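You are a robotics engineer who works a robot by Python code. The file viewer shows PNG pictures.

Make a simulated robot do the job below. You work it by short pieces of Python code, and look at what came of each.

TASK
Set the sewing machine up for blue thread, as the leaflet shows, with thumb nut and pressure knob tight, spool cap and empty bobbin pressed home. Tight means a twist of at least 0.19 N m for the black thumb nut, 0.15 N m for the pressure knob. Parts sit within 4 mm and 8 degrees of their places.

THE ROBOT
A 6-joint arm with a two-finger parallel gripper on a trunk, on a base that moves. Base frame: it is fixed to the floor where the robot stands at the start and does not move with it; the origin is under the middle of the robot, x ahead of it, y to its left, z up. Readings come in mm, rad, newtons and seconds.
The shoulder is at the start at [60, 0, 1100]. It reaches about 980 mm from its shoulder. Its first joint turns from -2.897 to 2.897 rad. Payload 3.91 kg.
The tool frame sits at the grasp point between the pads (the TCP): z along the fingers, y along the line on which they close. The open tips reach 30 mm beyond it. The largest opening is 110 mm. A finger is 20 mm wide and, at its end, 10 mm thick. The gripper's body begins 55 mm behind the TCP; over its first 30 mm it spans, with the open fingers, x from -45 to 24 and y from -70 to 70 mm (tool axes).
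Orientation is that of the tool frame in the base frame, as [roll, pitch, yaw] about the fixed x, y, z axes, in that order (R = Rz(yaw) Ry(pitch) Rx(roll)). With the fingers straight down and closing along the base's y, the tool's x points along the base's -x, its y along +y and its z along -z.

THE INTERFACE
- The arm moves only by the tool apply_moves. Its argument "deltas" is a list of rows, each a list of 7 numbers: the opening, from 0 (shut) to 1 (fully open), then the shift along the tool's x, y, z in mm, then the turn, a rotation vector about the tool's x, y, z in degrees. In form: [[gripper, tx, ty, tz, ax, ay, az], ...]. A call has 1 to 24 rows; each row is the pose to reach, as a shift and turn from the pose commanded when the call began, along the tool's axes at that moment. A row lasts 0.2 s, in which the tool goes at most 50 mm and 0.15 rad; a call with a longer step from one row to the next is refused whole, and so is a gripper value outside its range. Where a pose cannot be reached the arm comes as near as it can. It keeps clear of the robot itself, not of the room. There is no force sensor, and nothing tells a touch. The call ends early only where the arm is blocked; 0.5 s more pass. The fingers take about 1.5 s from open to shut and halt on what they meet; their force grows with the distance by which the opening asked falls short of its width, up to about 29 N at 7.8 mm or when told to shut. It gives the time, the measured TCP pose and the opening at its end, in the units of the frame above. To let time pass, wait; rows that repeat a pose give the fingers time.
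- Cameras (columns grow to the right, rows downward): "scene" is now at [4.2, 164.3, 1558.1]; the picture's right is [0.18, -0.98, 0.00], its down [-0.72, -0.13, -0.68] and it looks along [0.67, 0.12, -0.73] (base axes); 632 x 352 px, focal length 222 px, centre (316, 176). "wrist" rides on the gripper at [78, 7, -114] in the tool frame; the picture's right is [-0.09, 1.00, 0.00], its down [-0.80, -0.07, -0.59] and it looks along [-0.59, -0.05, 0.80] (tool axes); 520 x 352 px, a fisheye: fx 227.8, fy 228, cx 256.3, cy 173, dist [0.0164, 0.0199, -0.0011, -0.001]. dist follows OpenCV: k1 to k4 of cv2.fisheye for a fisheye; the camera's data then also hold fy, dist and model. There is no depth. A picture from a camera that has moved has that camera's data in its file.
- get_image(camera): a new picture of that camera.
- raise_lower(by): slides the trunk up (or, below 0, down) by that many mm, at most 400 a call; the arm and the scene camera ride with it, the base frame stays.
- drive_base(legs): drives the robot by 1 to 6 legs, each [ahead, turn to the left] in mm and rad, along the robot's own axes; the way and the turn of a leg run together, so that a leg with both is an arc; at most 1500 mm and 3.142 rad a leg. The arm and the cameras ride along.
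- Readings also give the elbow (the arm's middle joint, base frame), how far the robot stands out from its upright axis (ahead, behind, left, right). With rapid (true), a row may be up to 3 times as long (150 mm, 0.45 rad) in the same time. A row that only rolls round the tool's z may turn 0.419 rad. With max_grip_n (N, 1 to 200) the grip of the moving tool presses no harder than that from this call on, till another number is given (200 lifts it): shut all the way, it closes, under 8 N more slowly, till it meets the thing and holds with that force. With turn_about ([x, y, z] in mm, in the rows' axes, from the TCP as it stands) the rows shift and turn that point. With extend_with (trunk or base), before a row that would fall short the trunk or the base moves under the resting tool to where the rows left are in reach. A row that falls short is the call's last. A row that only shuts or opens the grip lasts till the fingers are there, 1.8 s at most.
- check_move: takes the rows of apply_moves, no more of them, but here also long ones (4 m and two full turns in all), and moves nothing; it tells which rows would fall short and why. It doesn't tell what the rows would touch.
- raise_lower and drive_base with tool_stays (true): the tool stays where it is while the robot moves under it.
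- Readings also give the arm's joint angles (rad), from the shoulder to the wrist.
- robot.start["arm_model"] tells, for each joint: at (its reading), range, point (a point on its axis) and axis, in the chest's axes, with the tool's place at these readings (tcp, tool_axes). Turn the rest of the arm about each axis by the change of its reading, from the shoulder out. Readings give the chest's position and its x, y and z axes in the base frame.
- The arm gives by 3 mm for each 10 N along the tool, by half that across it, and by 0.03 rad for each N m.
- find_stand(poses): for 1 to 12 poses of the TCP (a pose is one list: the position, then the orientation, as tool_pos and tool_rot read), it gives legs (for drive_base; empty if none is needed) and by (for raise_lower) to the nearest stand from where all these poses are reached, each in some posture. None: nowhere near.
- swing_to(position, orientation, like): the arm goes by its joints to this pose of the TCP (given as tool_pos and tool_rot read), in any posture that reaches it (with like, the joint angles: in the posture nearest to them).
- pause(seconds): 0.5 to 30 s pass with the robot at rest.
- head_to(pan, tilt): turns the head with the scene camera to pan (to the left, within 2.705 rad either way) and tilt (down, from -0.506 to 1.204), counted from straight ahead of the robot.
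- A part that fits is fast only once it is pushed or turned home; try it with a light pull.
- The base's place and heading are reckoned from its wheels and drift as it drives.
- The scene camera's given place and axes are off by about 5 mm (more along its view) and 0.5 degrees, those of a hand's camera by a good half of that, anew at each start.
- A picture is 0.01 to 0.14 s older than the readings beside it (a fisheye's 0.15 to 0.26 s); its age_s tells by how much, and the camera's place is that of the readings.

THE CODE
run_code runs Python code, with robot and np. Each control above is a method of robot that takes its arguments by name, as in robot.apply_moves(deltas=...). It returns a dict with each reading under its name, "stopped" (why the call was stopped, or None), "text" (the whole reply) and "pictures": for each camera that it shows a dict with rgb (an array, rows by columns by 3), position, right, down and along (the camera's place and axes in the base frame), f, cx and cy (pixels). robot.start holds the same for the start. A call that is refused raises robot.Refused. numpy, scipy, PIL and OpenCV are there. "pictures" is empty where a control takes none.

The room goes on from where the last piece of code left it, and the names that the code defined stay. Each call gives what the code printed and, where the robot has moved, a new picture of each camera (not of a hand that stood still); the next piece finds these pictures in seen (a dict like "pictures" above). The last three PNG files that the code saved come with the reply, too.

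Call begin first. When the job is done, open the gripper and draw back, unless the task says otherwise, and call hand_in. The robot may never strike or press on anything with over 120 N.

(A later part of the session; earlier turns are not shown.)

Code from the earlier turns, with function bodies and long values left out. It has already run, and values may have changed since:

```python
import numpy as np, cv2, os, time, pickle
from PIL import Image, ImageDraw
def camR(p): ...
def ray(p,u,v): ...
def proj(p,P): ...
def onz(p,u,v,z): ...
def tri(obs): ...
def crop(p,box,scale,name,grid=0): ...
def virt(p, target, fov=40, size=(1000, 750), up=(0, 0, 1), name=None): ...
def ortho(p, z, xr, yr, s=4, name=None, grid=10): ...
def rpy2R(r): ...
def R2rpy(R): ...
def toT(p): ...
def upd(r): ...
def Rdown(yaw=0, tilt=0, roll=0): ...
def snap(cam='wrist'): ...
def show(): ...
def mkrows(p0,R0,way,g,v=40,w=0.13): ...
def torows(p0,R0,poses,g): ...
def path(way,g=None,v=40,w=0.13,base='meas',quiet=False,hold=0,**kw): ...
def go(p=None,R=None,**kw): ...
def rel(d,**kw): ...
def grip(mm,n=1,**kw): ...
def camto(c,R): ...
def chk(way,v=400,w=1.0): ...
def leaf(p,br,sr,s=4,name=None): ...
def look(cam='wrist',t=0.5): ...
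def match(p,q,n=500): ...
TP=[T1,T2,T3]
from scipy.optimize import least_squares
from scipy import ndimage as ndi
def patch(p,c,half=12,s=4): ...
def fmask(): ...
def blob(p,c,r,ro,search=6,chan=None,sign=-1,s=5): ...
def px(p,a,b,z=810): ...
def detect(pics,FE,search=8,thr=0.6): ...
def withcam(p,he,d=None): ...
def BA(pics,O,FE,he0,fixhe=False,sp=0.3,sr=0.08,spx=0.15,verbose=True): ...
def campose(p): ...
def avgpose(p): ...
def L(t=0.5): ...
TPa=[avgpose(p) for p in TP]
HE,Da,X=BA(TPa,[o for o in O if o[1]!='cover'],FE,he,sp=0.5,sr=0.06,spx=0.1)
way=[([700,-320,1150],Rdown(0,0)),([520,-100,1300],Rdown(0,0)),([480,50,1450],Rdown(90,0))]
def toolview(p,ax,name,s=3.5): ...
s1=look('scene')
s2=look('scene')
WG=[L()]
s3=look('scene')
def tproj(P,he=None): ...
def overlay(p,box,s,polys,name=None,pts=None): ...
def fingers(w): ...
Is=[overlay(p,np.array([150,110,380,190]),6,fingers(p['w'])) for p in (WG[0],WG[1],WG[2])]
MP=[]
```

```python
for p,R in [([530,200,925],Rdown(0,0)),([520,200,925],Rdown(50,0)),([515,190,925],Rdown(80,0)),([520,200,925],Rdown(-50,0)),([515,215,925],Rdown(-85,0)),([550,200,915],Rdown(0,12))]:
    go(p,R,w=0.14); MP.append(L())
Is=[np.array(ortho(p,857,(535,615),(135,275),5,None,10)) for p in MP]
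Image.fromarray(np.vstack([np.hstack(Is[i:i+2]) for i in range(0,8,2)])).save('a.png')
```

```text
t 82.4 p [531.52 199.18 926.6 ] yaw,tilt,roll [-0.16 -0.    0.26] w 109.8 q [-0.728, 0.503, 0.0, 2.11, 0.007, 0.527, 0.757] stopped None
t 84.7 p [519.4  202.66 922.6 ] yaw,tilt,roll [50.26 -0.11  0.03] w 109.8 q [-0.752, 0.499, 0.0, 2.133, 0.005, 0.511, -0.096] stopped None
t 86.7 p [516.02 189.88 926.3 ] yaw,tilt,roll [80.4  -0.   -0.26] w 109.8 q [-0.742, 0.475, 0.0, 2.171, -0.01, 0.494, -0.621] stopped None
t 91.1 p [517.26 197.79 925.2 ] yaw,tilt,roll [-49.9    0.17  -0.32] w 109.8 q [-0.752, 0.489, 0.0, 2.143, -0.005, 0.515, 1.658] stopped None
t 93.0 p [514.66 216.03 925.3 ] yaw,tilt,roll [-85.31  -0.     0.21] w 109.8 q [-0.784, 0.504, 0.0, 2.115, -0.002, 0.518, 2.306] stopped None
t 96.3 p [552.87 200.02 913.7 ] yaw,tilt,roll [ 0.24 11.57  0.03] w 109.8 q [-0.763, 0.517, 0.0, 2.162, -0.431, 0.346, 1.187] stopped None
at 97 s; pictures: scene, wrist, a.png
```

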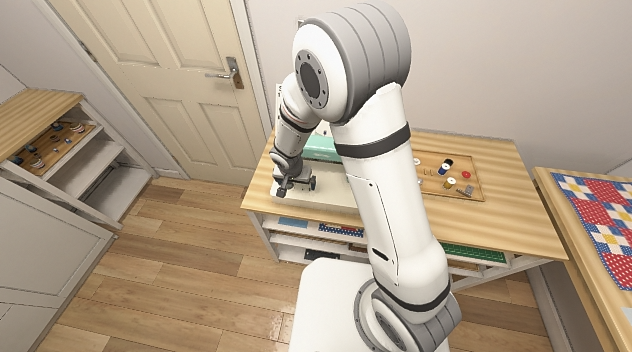

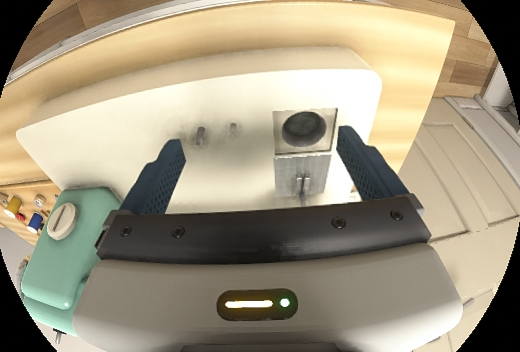

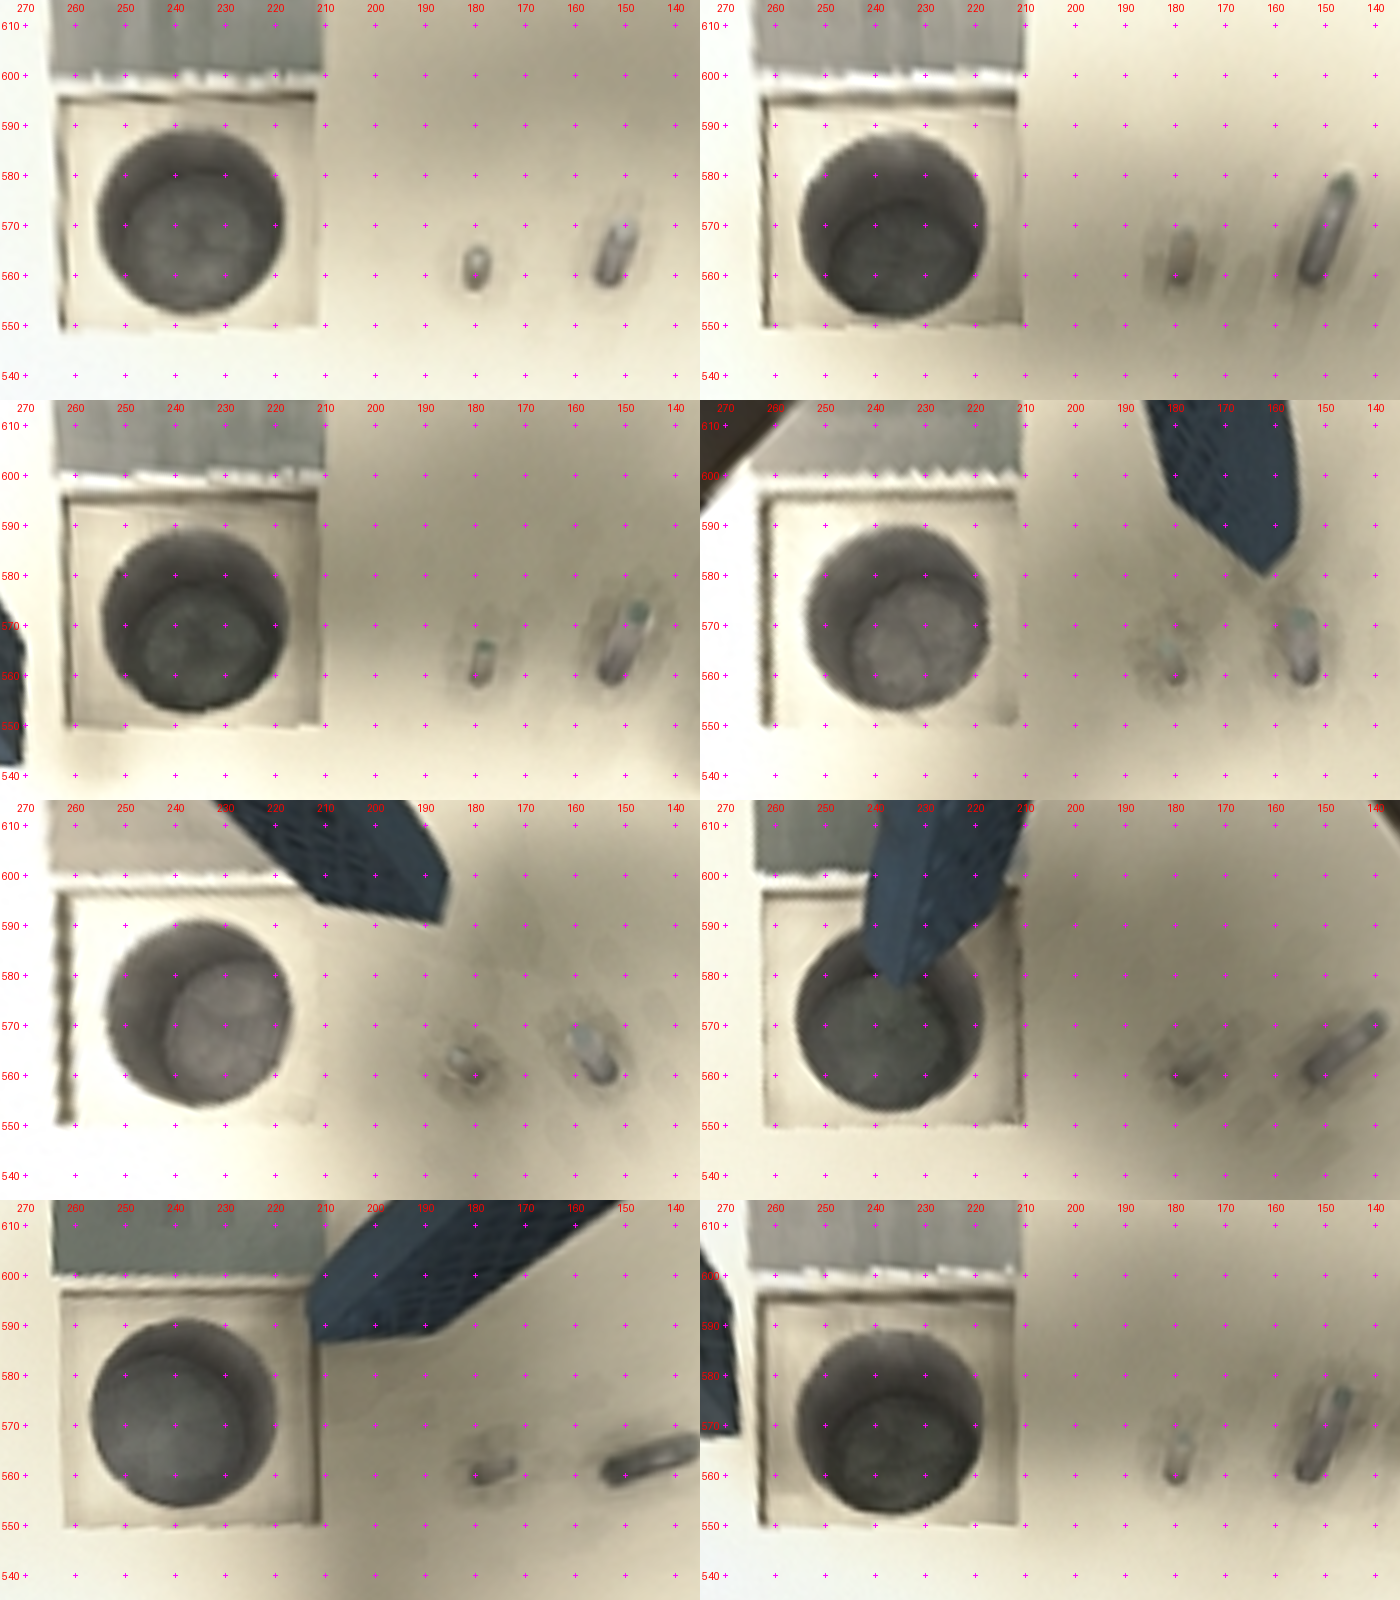

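```python
UP=[]
path([([530,200,1000],Rdown(0,5)),([540,230,1100],Rdown(0,0))]); UP.append(L())
for p,R in [([640,235,1110],Rdown(0,0)),([655,235,1100],Rdown(0,20)),([640,235,1105],Rdown(70,0)),([640,235,1105],Rdown(-70,0))]:
    go(p,R,w=0.14); UP.append(L())
Is=[np.array(ortho(p,1022,(590,700),(180,290),5,None,10)) for p in UP]
Is.append(Is[0]*0)
Image.fromarray(np.vstack([np.hstack(Is[i:i+3]) for i in range(0,6,3)])).save('a.png')
virt(UP[0],[620,230,960],50,(1200,1000),name='b.png')
```

```text
t 98.4 p [ 537.99  231.17 1100.3 ] yaw,tilt,roll [-0.16  0.34 -0.09] w 109.8 q [-0.773, 0.264, 0.0, 1.883, -0.007, 0.995, 0.808] stopped None
t 99.9 p [ 639.15  232.89 1111.7 ] yaw,tilt,roll [-0.16 -0.17  0.38] w 109.8 q [-0.635, 0.429, 0.0, 1.604, 0.007, 1.107, 0.667] stopped None
t 101.3 p [ 656.28  236.28 1100.1 ] yaw,tilt,roll [-0.1  20.   -0.03] w 109.8 q [-0.709, 0.365, 0.0, 1.772, -0.337, 0.773, 0.956] stopped None
t 104.2 p [ 640.38  232.8  1104.9 ] yaw,tilt,roll [70.14 -0.    0.26] w 109.8 q [-0.637, 0.438, 0.0, 1.609, 0.003, 1.096, -0.559] stopped None
t 108.7 p [ 642.59  236.6  1105.3 ] yaw,tilt,roll [-69.96   0.    -0.26] w 109.8 q [-0.639, 0.443, 0.0, 1.599, 0.002, 1.101, 1.89] stopped None
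at 109 s; pictures: scene, wrist, a.png, b.png
```

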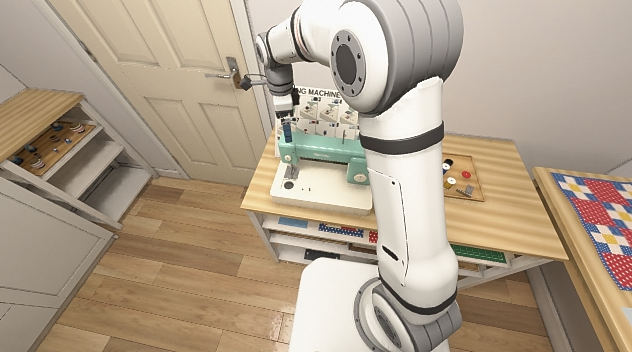

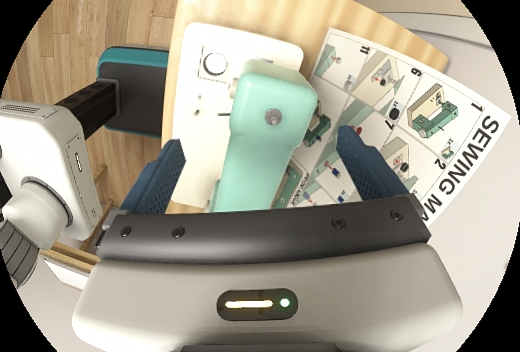

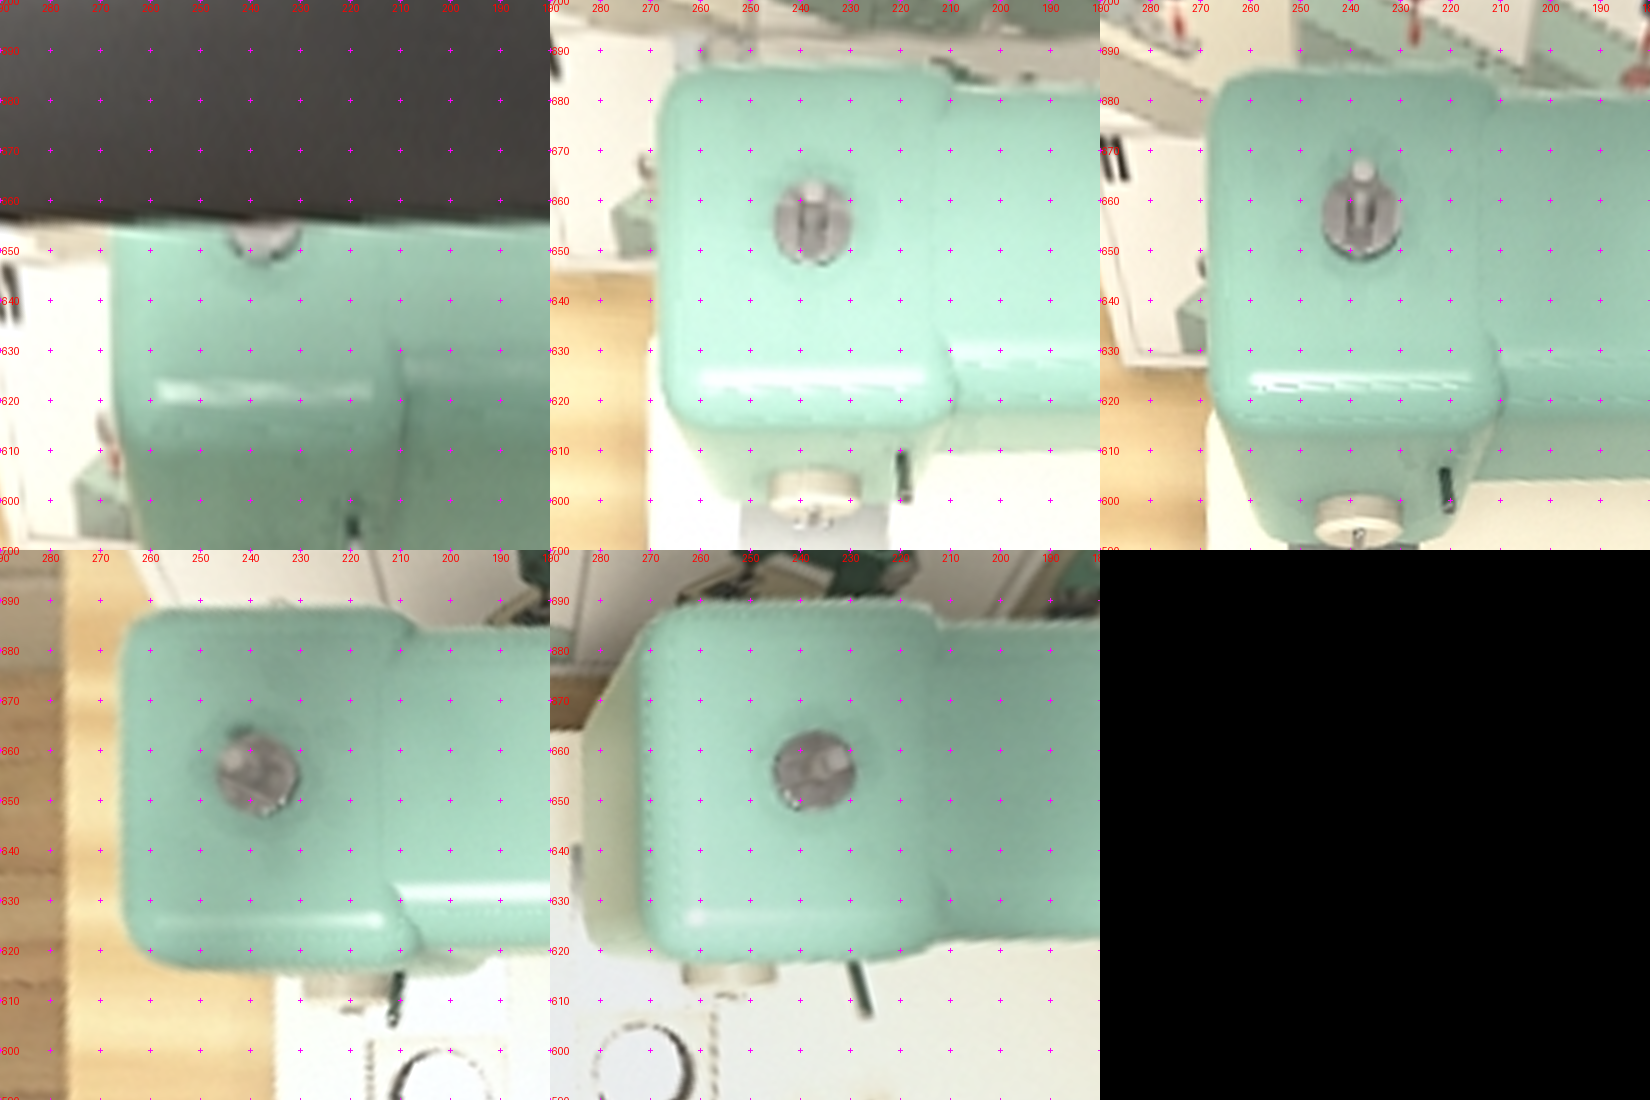

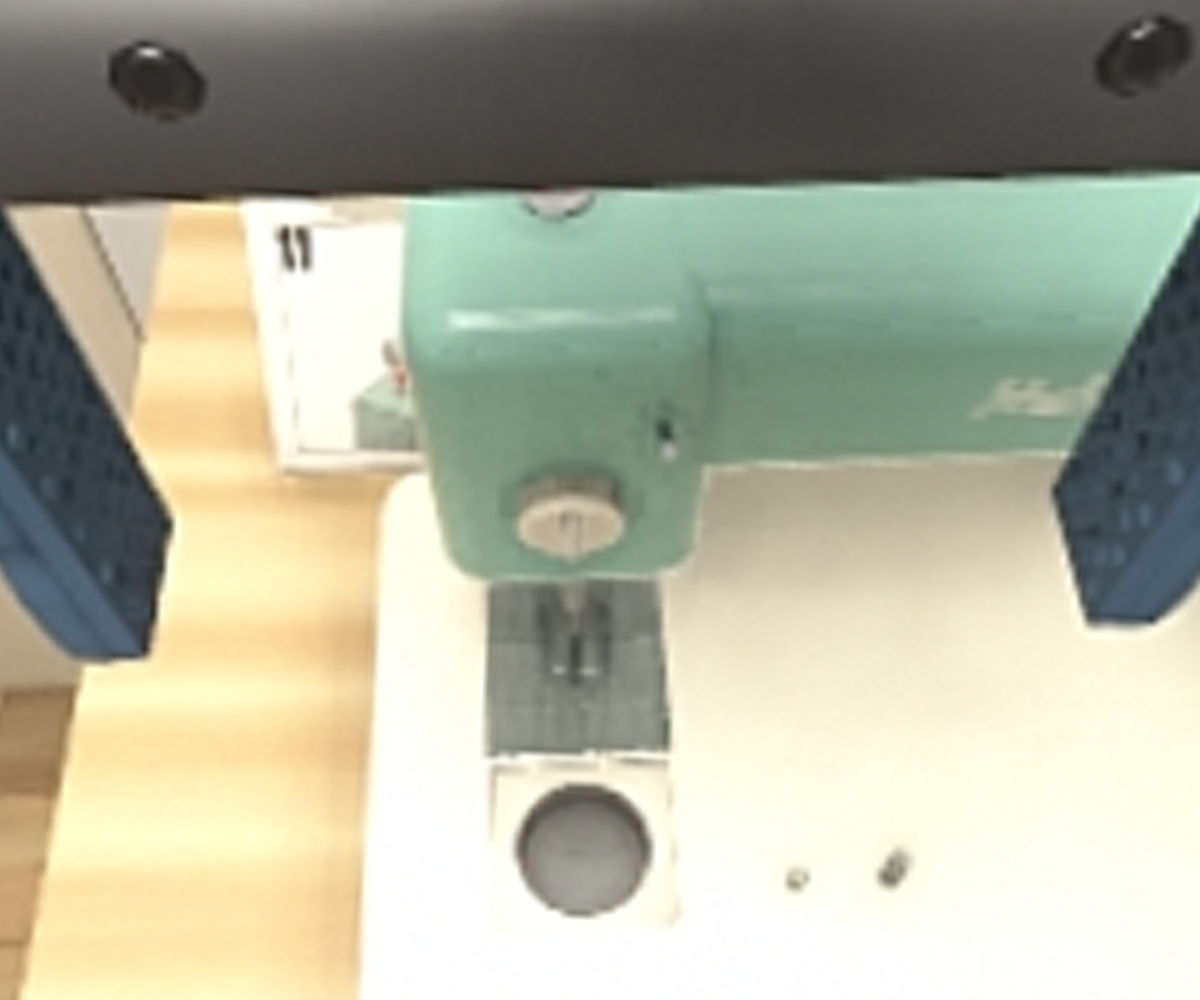

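```python
VP=[]
go([640,235,1140],Rdown(0,0),w=0.14)
for p,R in [([650,20,1135],Rdown(0,0)),([670,20,1130],Rdown(0,25)),([650,10,1135],Rdown(70,0)),([650,30,1135],Rdown(-70,0)),([650,30,1135],Rdown(-30,20)),([650,10,1135],Rdown(30,20))]:
    go(p,R,w=0.14); VP.append(L())
Is=[np.array(ortho(p,1022,(620,760),(-70,130),4,None,20)) for p in VP]
Image.fromarray(np.vstack([np.hstack(Is[i:i+2]) for i in range(0,6,2)])).save('a.png')
print('lever',tri([(UP[1],*px(UP[1],599.8,219,1022)),(UP[3],*px(UP[3],605,211.5,1022)),(UP[4],*px(UP[4],606.8,226.5,1022))]))
print('dial',tri([(UP[1],*px(UP[1],595.5,237.3,1022)),(UP[3],*px(UP[3],608,219.7,1022)),(UP[4],*px(UP[4],611,254.7,1022))]))
print('post',tri([(UP[1],*px(UP[1],662,237.3,1022)),(UP[2],*px(UP[2],666,237.5,1022)),(UP[3],*px(UP[3],658.3,243.3,1022)),(UP[4],*px(UP[4],658.3,232.3,1022))]))
```

```text
t 111.3 p [ 638.42  234.82 1140.5 ] yaw,tilt,roll [0.01 0.34 0.09] w 109.8 q [-0.642, 0.4, 0.0, 1.569, -0.003, 1.166, 0.674] stopped None
t 113.0 p [ 647.5    18.32 1134.6 ] yaw,tilt,roll [-0.16 -0.06  0.21] w 109.8 q [-0.246, 0.194, 0.0, 1.881, 0.003, 1.066, 0.276] stopped None
t 114.6 p [ 673.04   21.35 1131.  ] yaw,tilt,roll [ 0.24 25.1   0.02] w 109.8 q [-0.297, 0.086, 0.0, 2.089, -0.253, 0.565, 0.51] stopped None
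t 117.5 p [ 648.59   10.48 1134.7 ] yaw,tilt,roll [69.97 -0.34 -0.09] w 109.8 q [-0.234, 0.19, 0.0, 1.885, -0.005, 1.068, -0.956] stopped None
t 122.0 p [ 650.38   29.58 1134.5 ] yaw,tilt,roll [-70.36  -0.06  -0.09] w 109.8 q [-0.269, 0.204, 0.0, 1.866, 0.002, 1.073, 1.527] stopped None
t 124.2 p [ 650.6    29.93 1134.5 ] yaw,tilt,roll [-30.02  19.88   0.09] w 109.8 q [-0.394, 0.115, 0.0, 2.018, -0.38, 0.834, 1.18] stopped None
t 126.7 p [ 649.8     9.66 1135.8 ] yaw,tilt,roll [29.98 20.23  0.21] w 109.8 q [-0.178, 0.047, 0.0, 2.098, 0.178, 0.668, -0.435] stopped None
lever (array([604.58, 216.95, 999.61]), [[0.1, 0.5], [-0.2, -0.2], [-0.6, -0.3]])
dial (array([607.09, 237.37, 960.62]), [[0.2, 1.1], [0.1, -0.5], [-0.7, -0.5]])
post (array([ 655.31,  237.65, 1035.54]), [[0.4, 0.1], [-0.3, -0.3], [-0.4, 0.2], [-0.4, 0.1]])
at 127 s; pictures: scene, wrist, a.png
```

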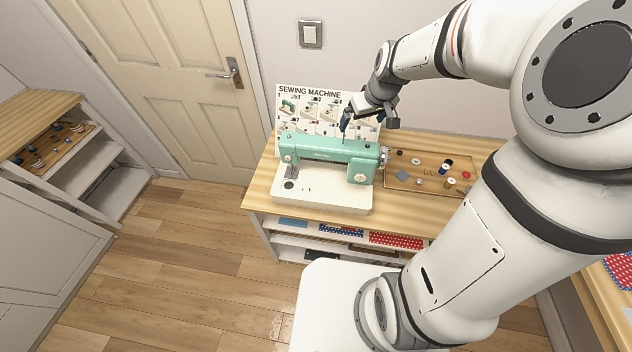

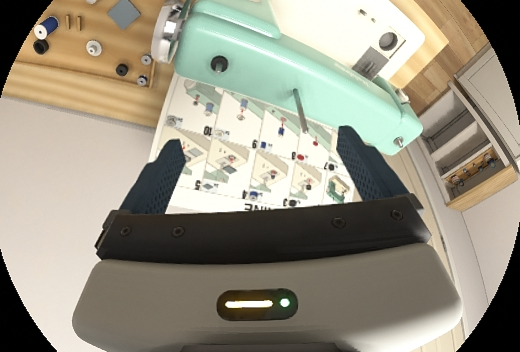

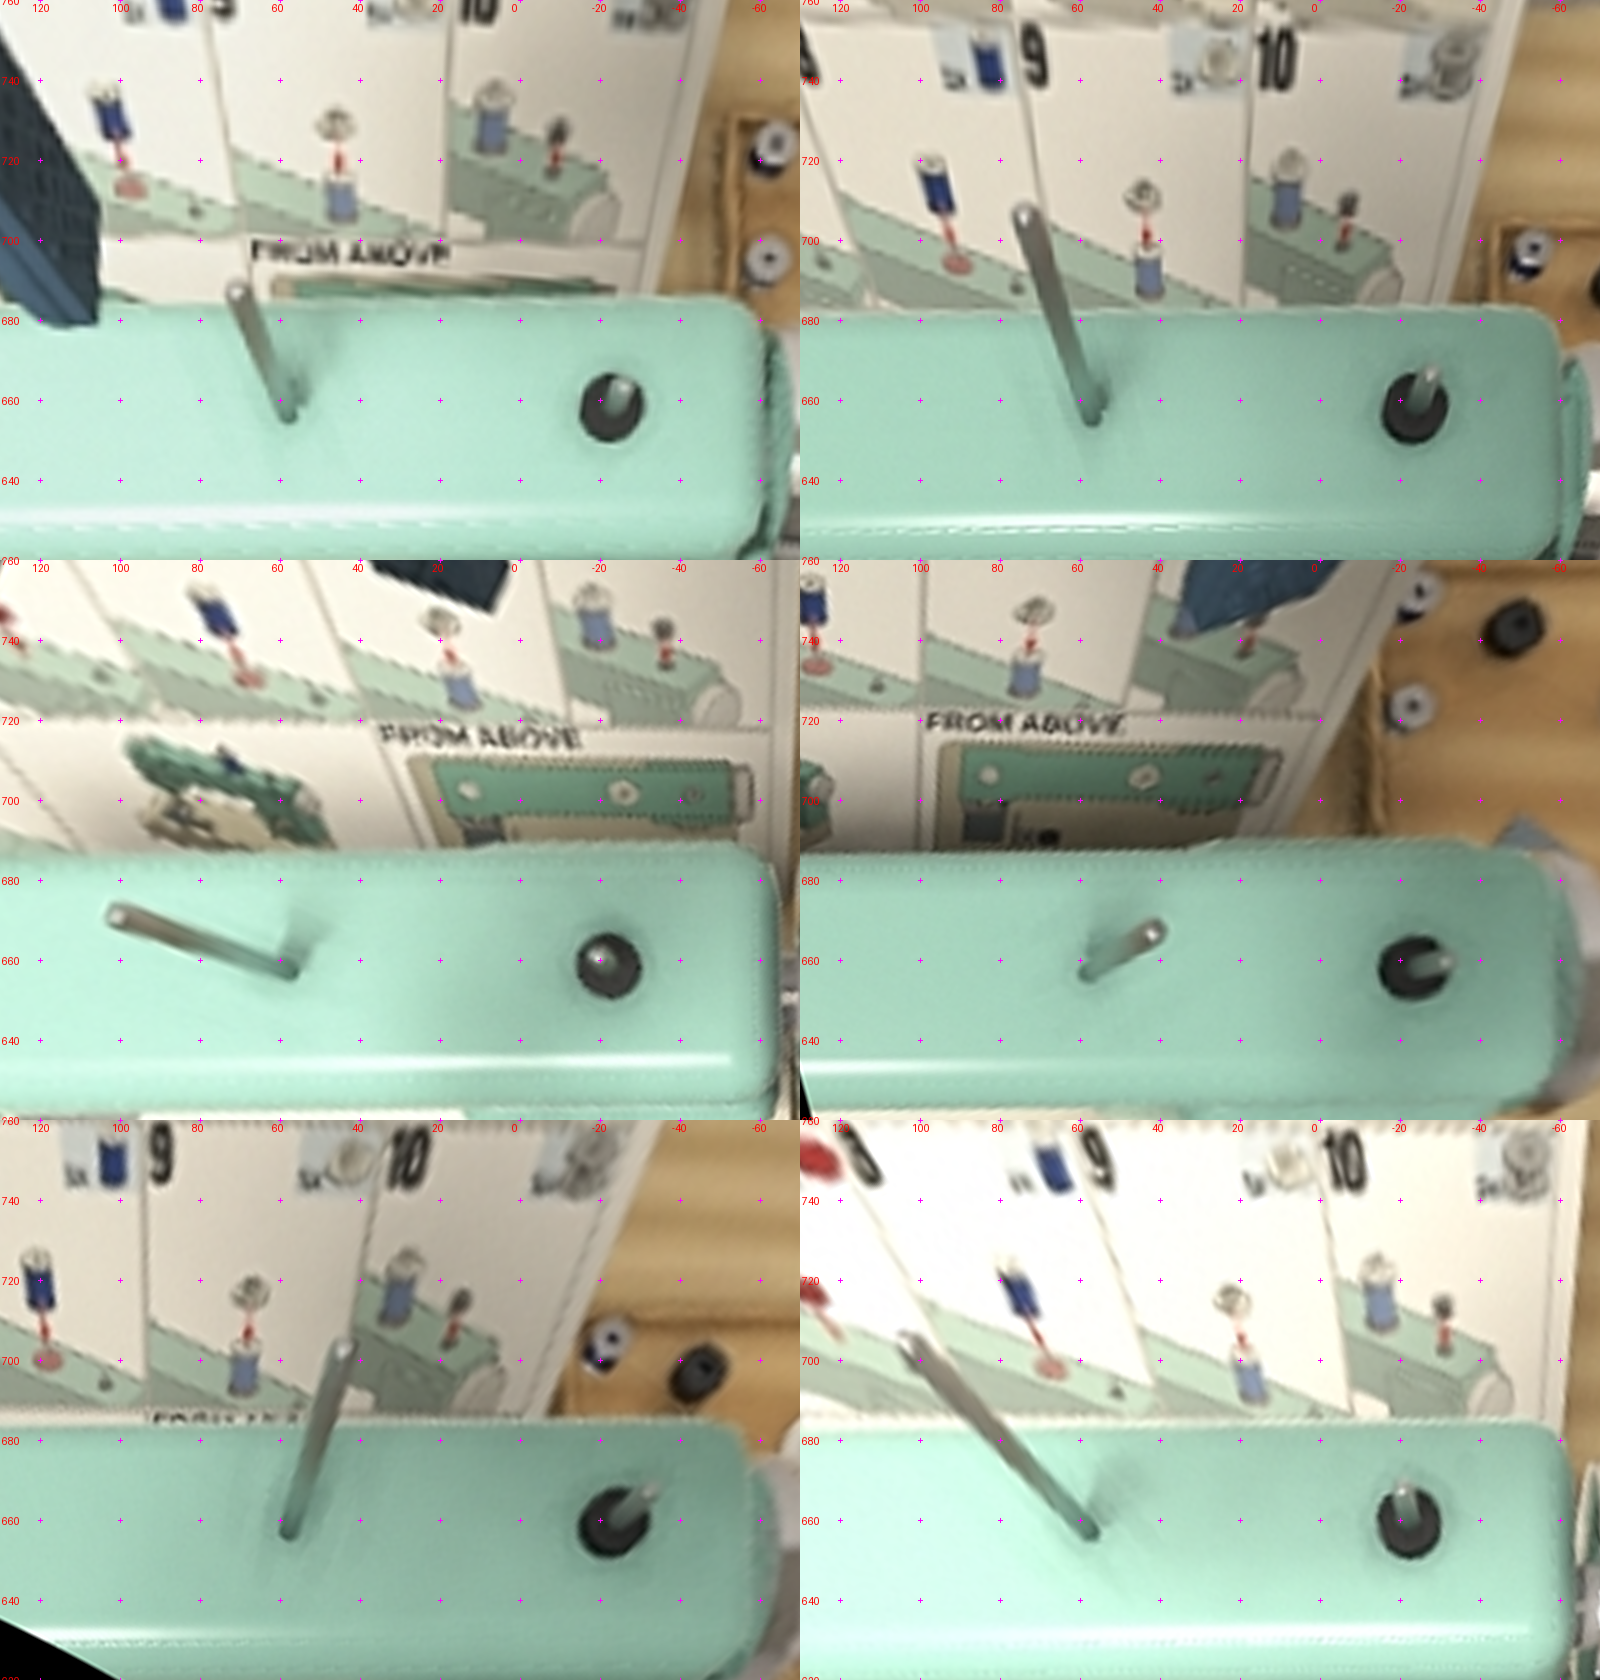

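```python
def op(i,U,V): # pixel in the 2x3 mosaic
    return (VP[i],*px(VP[i],760-(V-560*(i//2))/4,130-(U-800*(i%2))/4,1022))
print('pin tip',tri([op(0,237,292),op(1,1024,214),op(2,117,915),op(3,1153,933),op(4,344,1349),op(5,908,1343)]))
print('pin base',tri([op(0,289,413),op(1,1092,416),op(2,289,970),op(3,1088,972),op(4,289,1530),op(5,1090,1530)]))
print('winder tip',tri([op(0,623,385),op(1,1431,373),op(2,597,954),op(3,1444,960),op(4,652,1490),op(5,1402,1490)]))
h7=r'''
def circ(c,r,a0=0,a1=360,n=48):
    t=np.radians(np.linspace(a0,a1,n,endpoint=(a1-a0<360))); u=np.stack([np.cos(t),np.sin(t),0*t],1)
    return np.asarray(c,float)+r*u,u          # points, outward normals
def seg(A,B,nrm,n=12,m=0.1):
    t=np.linspace(m,1-m,n)[:,None]; return np.asarray(A,float)*(1-t)+np.asarray(B,float)*t,np.tile(np.asarray(nrm,float),(n,1))
def edges(p,P,N,chan=None,pol=0,k=3.0,mask=None,thr=4,T=None):
    # returns idx, measured uv, image normals. pol>0: brighter outward
    g=p['rgb'].astype(np.float32); g=g.mean(2) if chan is None else g@np.array(chan,np.float32)
    uv=proj(p,P); T=np.cross([0,0,1],N) if T is None else T; t=proj(p,P+0.1*T)-uv; t/=np.linalg.norm(t,axis=1)[:,None]
    n=np.stack([t[:,1],-t[:,0]],1); n*=np.sign(((proj(p,P+0.1*N)-uv)*n).sum(1))[:,None]
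    ss=np.arange(-k-1,k+1.01,0.125); prof=0
    for o in(-0.7,0,0.7):
        M=(uv[:,None]+ss[None,:,None]*n[:,None]+o*t[:,None]); prof=prof+ndi.map_coordinates(g,[M[...,1],M[...,0]],order=3,mode='nearest')/3
    d=ndi.gaussian_filter1d(prof,4,axis=1,order=1)*8; d=np.abs(d) if pol==0 else d*pol
    d=d[:,8:-8]; ss=ss[8:-8]; j=d.argmax(1); ok=(j>0)&(j<len(ss)-1); j=np.clip(j,1,len(ss)-2); I=np.arange(len(j))
    a,b,c=d[I,j-1],d[I,j],d[I,j+1]; s=ss[j]+0.125*(a-c)/(2*(a-2*b+c)-1e-9)
    ok&=b>thr; ii=np.clip(uv.round().astype(int),0,[519,351]); mask=gmask(p['w']) if mask is None else mask
    ok&=mask[ii[:,1],ii[:,0]]==0
    return np.where(ok)[0],(uv+s[:,None]*n)[ok],n[ok]
_GM={}
def gmask(w,grow=2):
    key=(round(w*2),grow)
    if key not in _GM:
        M=np.zeros((352,520),np.uint8)
        for sg in(1,-1):
            for z0,z1,th in((5,30,10),(-45,5,14)):
                pts=tproj([[x,sg*(w/2+y),z] for x in(-10,10) for y in(0,th) for z in(z0,z1)]); cv2.fillConvexPoly(M,cv2.convexHull(pts.round().astype(np.int32)),1)
        cv2.fillPoly(M,[np.array([(95,212),(200,210),(300,203),(415,192),(470,250),(470,352),(60,352)])],1)
        yy,xx=np.mgrid[:352,:520]; M[(np.hypot(xx-256.3,yy-173)>280)|(yy<2)|(xx<2)|(xx>517)]=1
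        _GM[key]=cv2.dilate(M,np.ones((2*grow+1,2*grow+1),np.uint8))
    return _GM[key]
def fit(pics,model,x0,ks=(3,2,1.5),prior=None,verbose=True,draw=None,fs=0.25,mask=None):
    # model(x,p)-> list of (P,N,chan,pol[,T])
    x=np.array(x0,float); x0=x.copy()
    for k in ks:
        E=[[edges(p,c[0],c[1],c[2],c[3],k,mask=mask,T=c[4] if len(c)>4 else None) for c in model(x,p)] for p in pics]
        def res(x):
            r=[((proj(p,c[0][e[0]])-e[1])*e[2]).sum(1) for p,Ep in zip(pics,E) for c,e in zip(model(x,p),Ep) if len(e[0])]
            if prior is not None: r.append((x-x0)/np.array(prior)*0.2)
            return np.concatenate(r)
        s=least_squares(res,x,loss='cauchy',f_scale=fs); x=s.x
    if verbose: print('fit',x,'n',len(s.fun),'mad',np.round(np.median(np.abs(s.fun)),3))
    if draw:
        Is=[]
        for p,Ep in zip(pics,E):
            U=np.vstack([proj(p,c[0]) for c in model(x,p)]); c0=(U.min(0)+U.max(0))/2; h=int((U.max(0)-U.min(0)).max()/2+8); box=np.array([c0[0]-h,c0[1]-h,c0[0]+h,c0[1]+h]).round().astype(int)
            box[2:]=box[:2]+2*h; S=(400 if len(pics)>2 else 800); sc=S/(2*h); I=crop(p,tuple(box),sc,None).resize((S,S)); d=ImageDraw.Draw(I)
            for u in (U-box[:2]+.5)*sc: d.ellipse([u[0]-1,u[1]-1,u[0]+1,u[1]+1],fill=(255,0,0))
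            for e in Ep:
                for u in (e[1]-box[:2]+.5)*sc: d.ellipse([u[0]-1,u[1]-1,u[0]+1,u[1]+1],fill=(0,255,0))
            Is.append(np.array(I))
        nc=min(4,len(Is))
        while len(Is)%nc: Is.append(Is[0]*0)
        Image.fromarray(np.vstack([np.hstack(Is[i:i+nc]) for i in range(0,len(Is),nc)])).save(draw)
    return x
def facing(p,c): # azimuth (deg) from c toward camera
    d=p['position']-np.asarray(c); return np.degrees(np.arctan2(d[1],d[0]))
'''
open('h7.py','w').write(h7); exec(h7)
Q=[withcam(p,HE,d) for p,d in zip(TPa,Da)]
def cyl(c0,chan,pol,half=55):
    def m(x,p):
        f=facing(p,c0)
        return [(*circ([x[0],x[1],x[2]],x[4],f+180-80,f+180+80,24),chan,pol),(*circ([x[0],x[1],x[3]],x[4],f-half,f+half,16),chan,pol)]
    return m
def mcase(x,p):
    f=facing(p,[828,-393,805])
    return cyl([828,-393,805],None,1)(x,p)+[(*circ(x[:3],x[5],f-60,f+60,16),None,1)]
xc=fit(Q,mcase,[828,-393,821,805,16.5,12],draw='a.png')
def mwell(x,p): return [(*circ(x[:3],x[3],n=72),None,1)]
xw=fit(MP,mwell,[573.5,237,853.5,18.3],draw='b.png')
```

```text
pin tip (array([ 656.8 ,   57.98, 1080.67]), [[-0.3, 0.7], [0.6, 0.8], [0.3, -0.4], [0.3, 0.3], [-0.3, -0.9], [0.2, -0.2]])
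pin base (array([ 657.27,   57.71, 1021.44]), [[-0.1, 0.3], [0.7, 0.9], [0.2, -0.4], [0.1, 0.2], [-0.2, -0.4], [0.2, -0.4]])
winder tip (array([ 657.86,  -22.44, 1037.38]), [[-0.0, 0.5], [1.0, 0.7], [0.4, -0.6], [-0.1, 0.6], [0.0, -0.7], [-0.1, -0.3]])
fit [ 829.72 -393.96  819.11  806.62   16.89   12.57] n 601 mad 0.102
fit [573.3  237.18 853.55  19.07] n 560 mad 0.268
at 127 s; pictures: a.png, b.png
```

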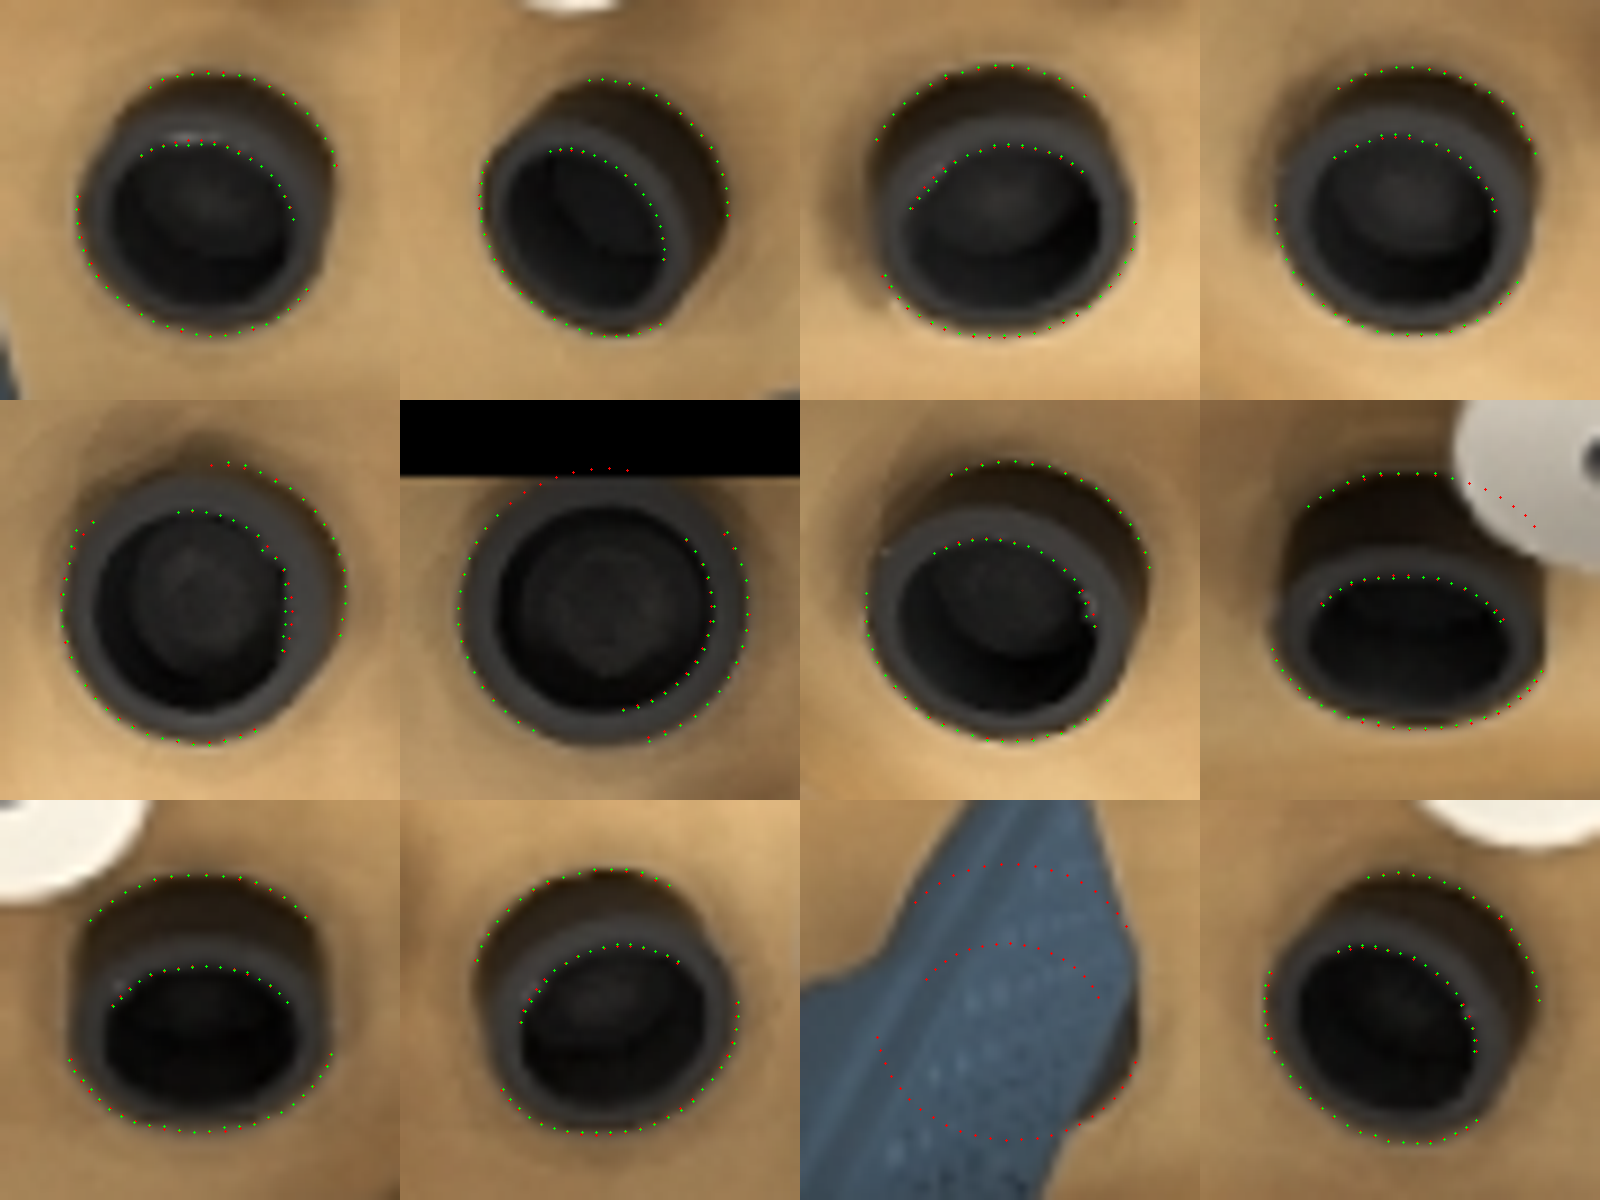

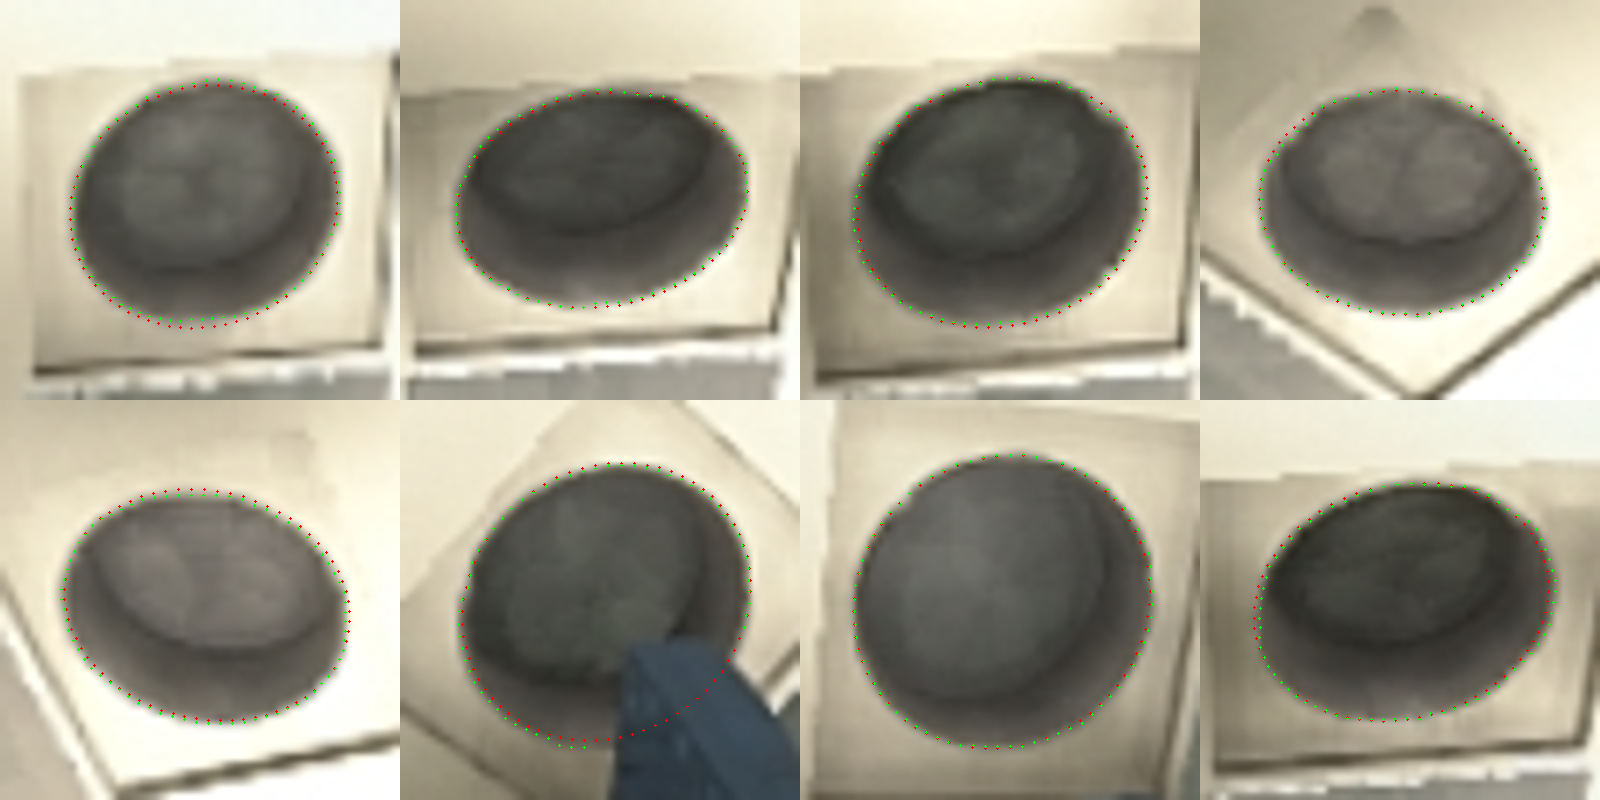

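```python
grip(70)
CP=[]
path([([700,-200,1140],Rdown(30,0)),([800,-230,1000],Rdown(60,0)),([830,-200,890],Rdown(90,0))]); CP.append(L())
go([830,-190,880],Rdown(90,25)); CP.append(L())
go([840,-180,880],Rdown(45,20)); CP.append(L())
go([850,-190,885],Rdown(0,10)); CP.append(L())
Is=[virt(p,[845,-150,812],42,(800,600))['rgb'] for p in CP]
Image.fromarray(np.vstack([np.hstack(Is[i:i+2]) for i in range(0,4,2)])).save('a.png')
Is=[np.array(ortho(p,812,(790,900),(-215,-105),6,None,10)) for p in CP]
Image.fromarray(np.vstack([np.hstack(Is[i:i+2]) for i in range(0,4,2)])).save('b.png')
```

```text
grip 70 -> 69.6 None
t 131.9 p [ 832.79 -200.42  892.1 ] yaw,tilt,roll [90.31 -0.29  0.09] w 69.6 q [0.176, 0.89, 0.0, 1.433, -0.005, 0.819, -1.719] stopped None
t 133.6 p [ 827.79 -187.82  880.1 ] yaw,tilt,roll [90.19 25.1  -0.26] w 69.6 q [0.297, 0.962, 0.0, 1.388, 0.52, 0.976, -2.173] stopped None
t 135.9 p [ 838.31 -180.87  879.9 ] yaw,tilt,roll [44.87 19.77  0.32] w 69.6 q [0.241, 0.859, 0.0, 1.588, 0.55, 0.576, -1.442] stopped None
t 138.1 p [ 852.37 -189.63  884.6 ] yaw,tilt,roll [-0.22 10.08  0.03] w 69.6 q [0.169, 0.867, 0.0, 1.517, 0.042, 0.583, -0.168] stopped None
at 139 s; pictures: scene, wrist, a.png, b.png
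```

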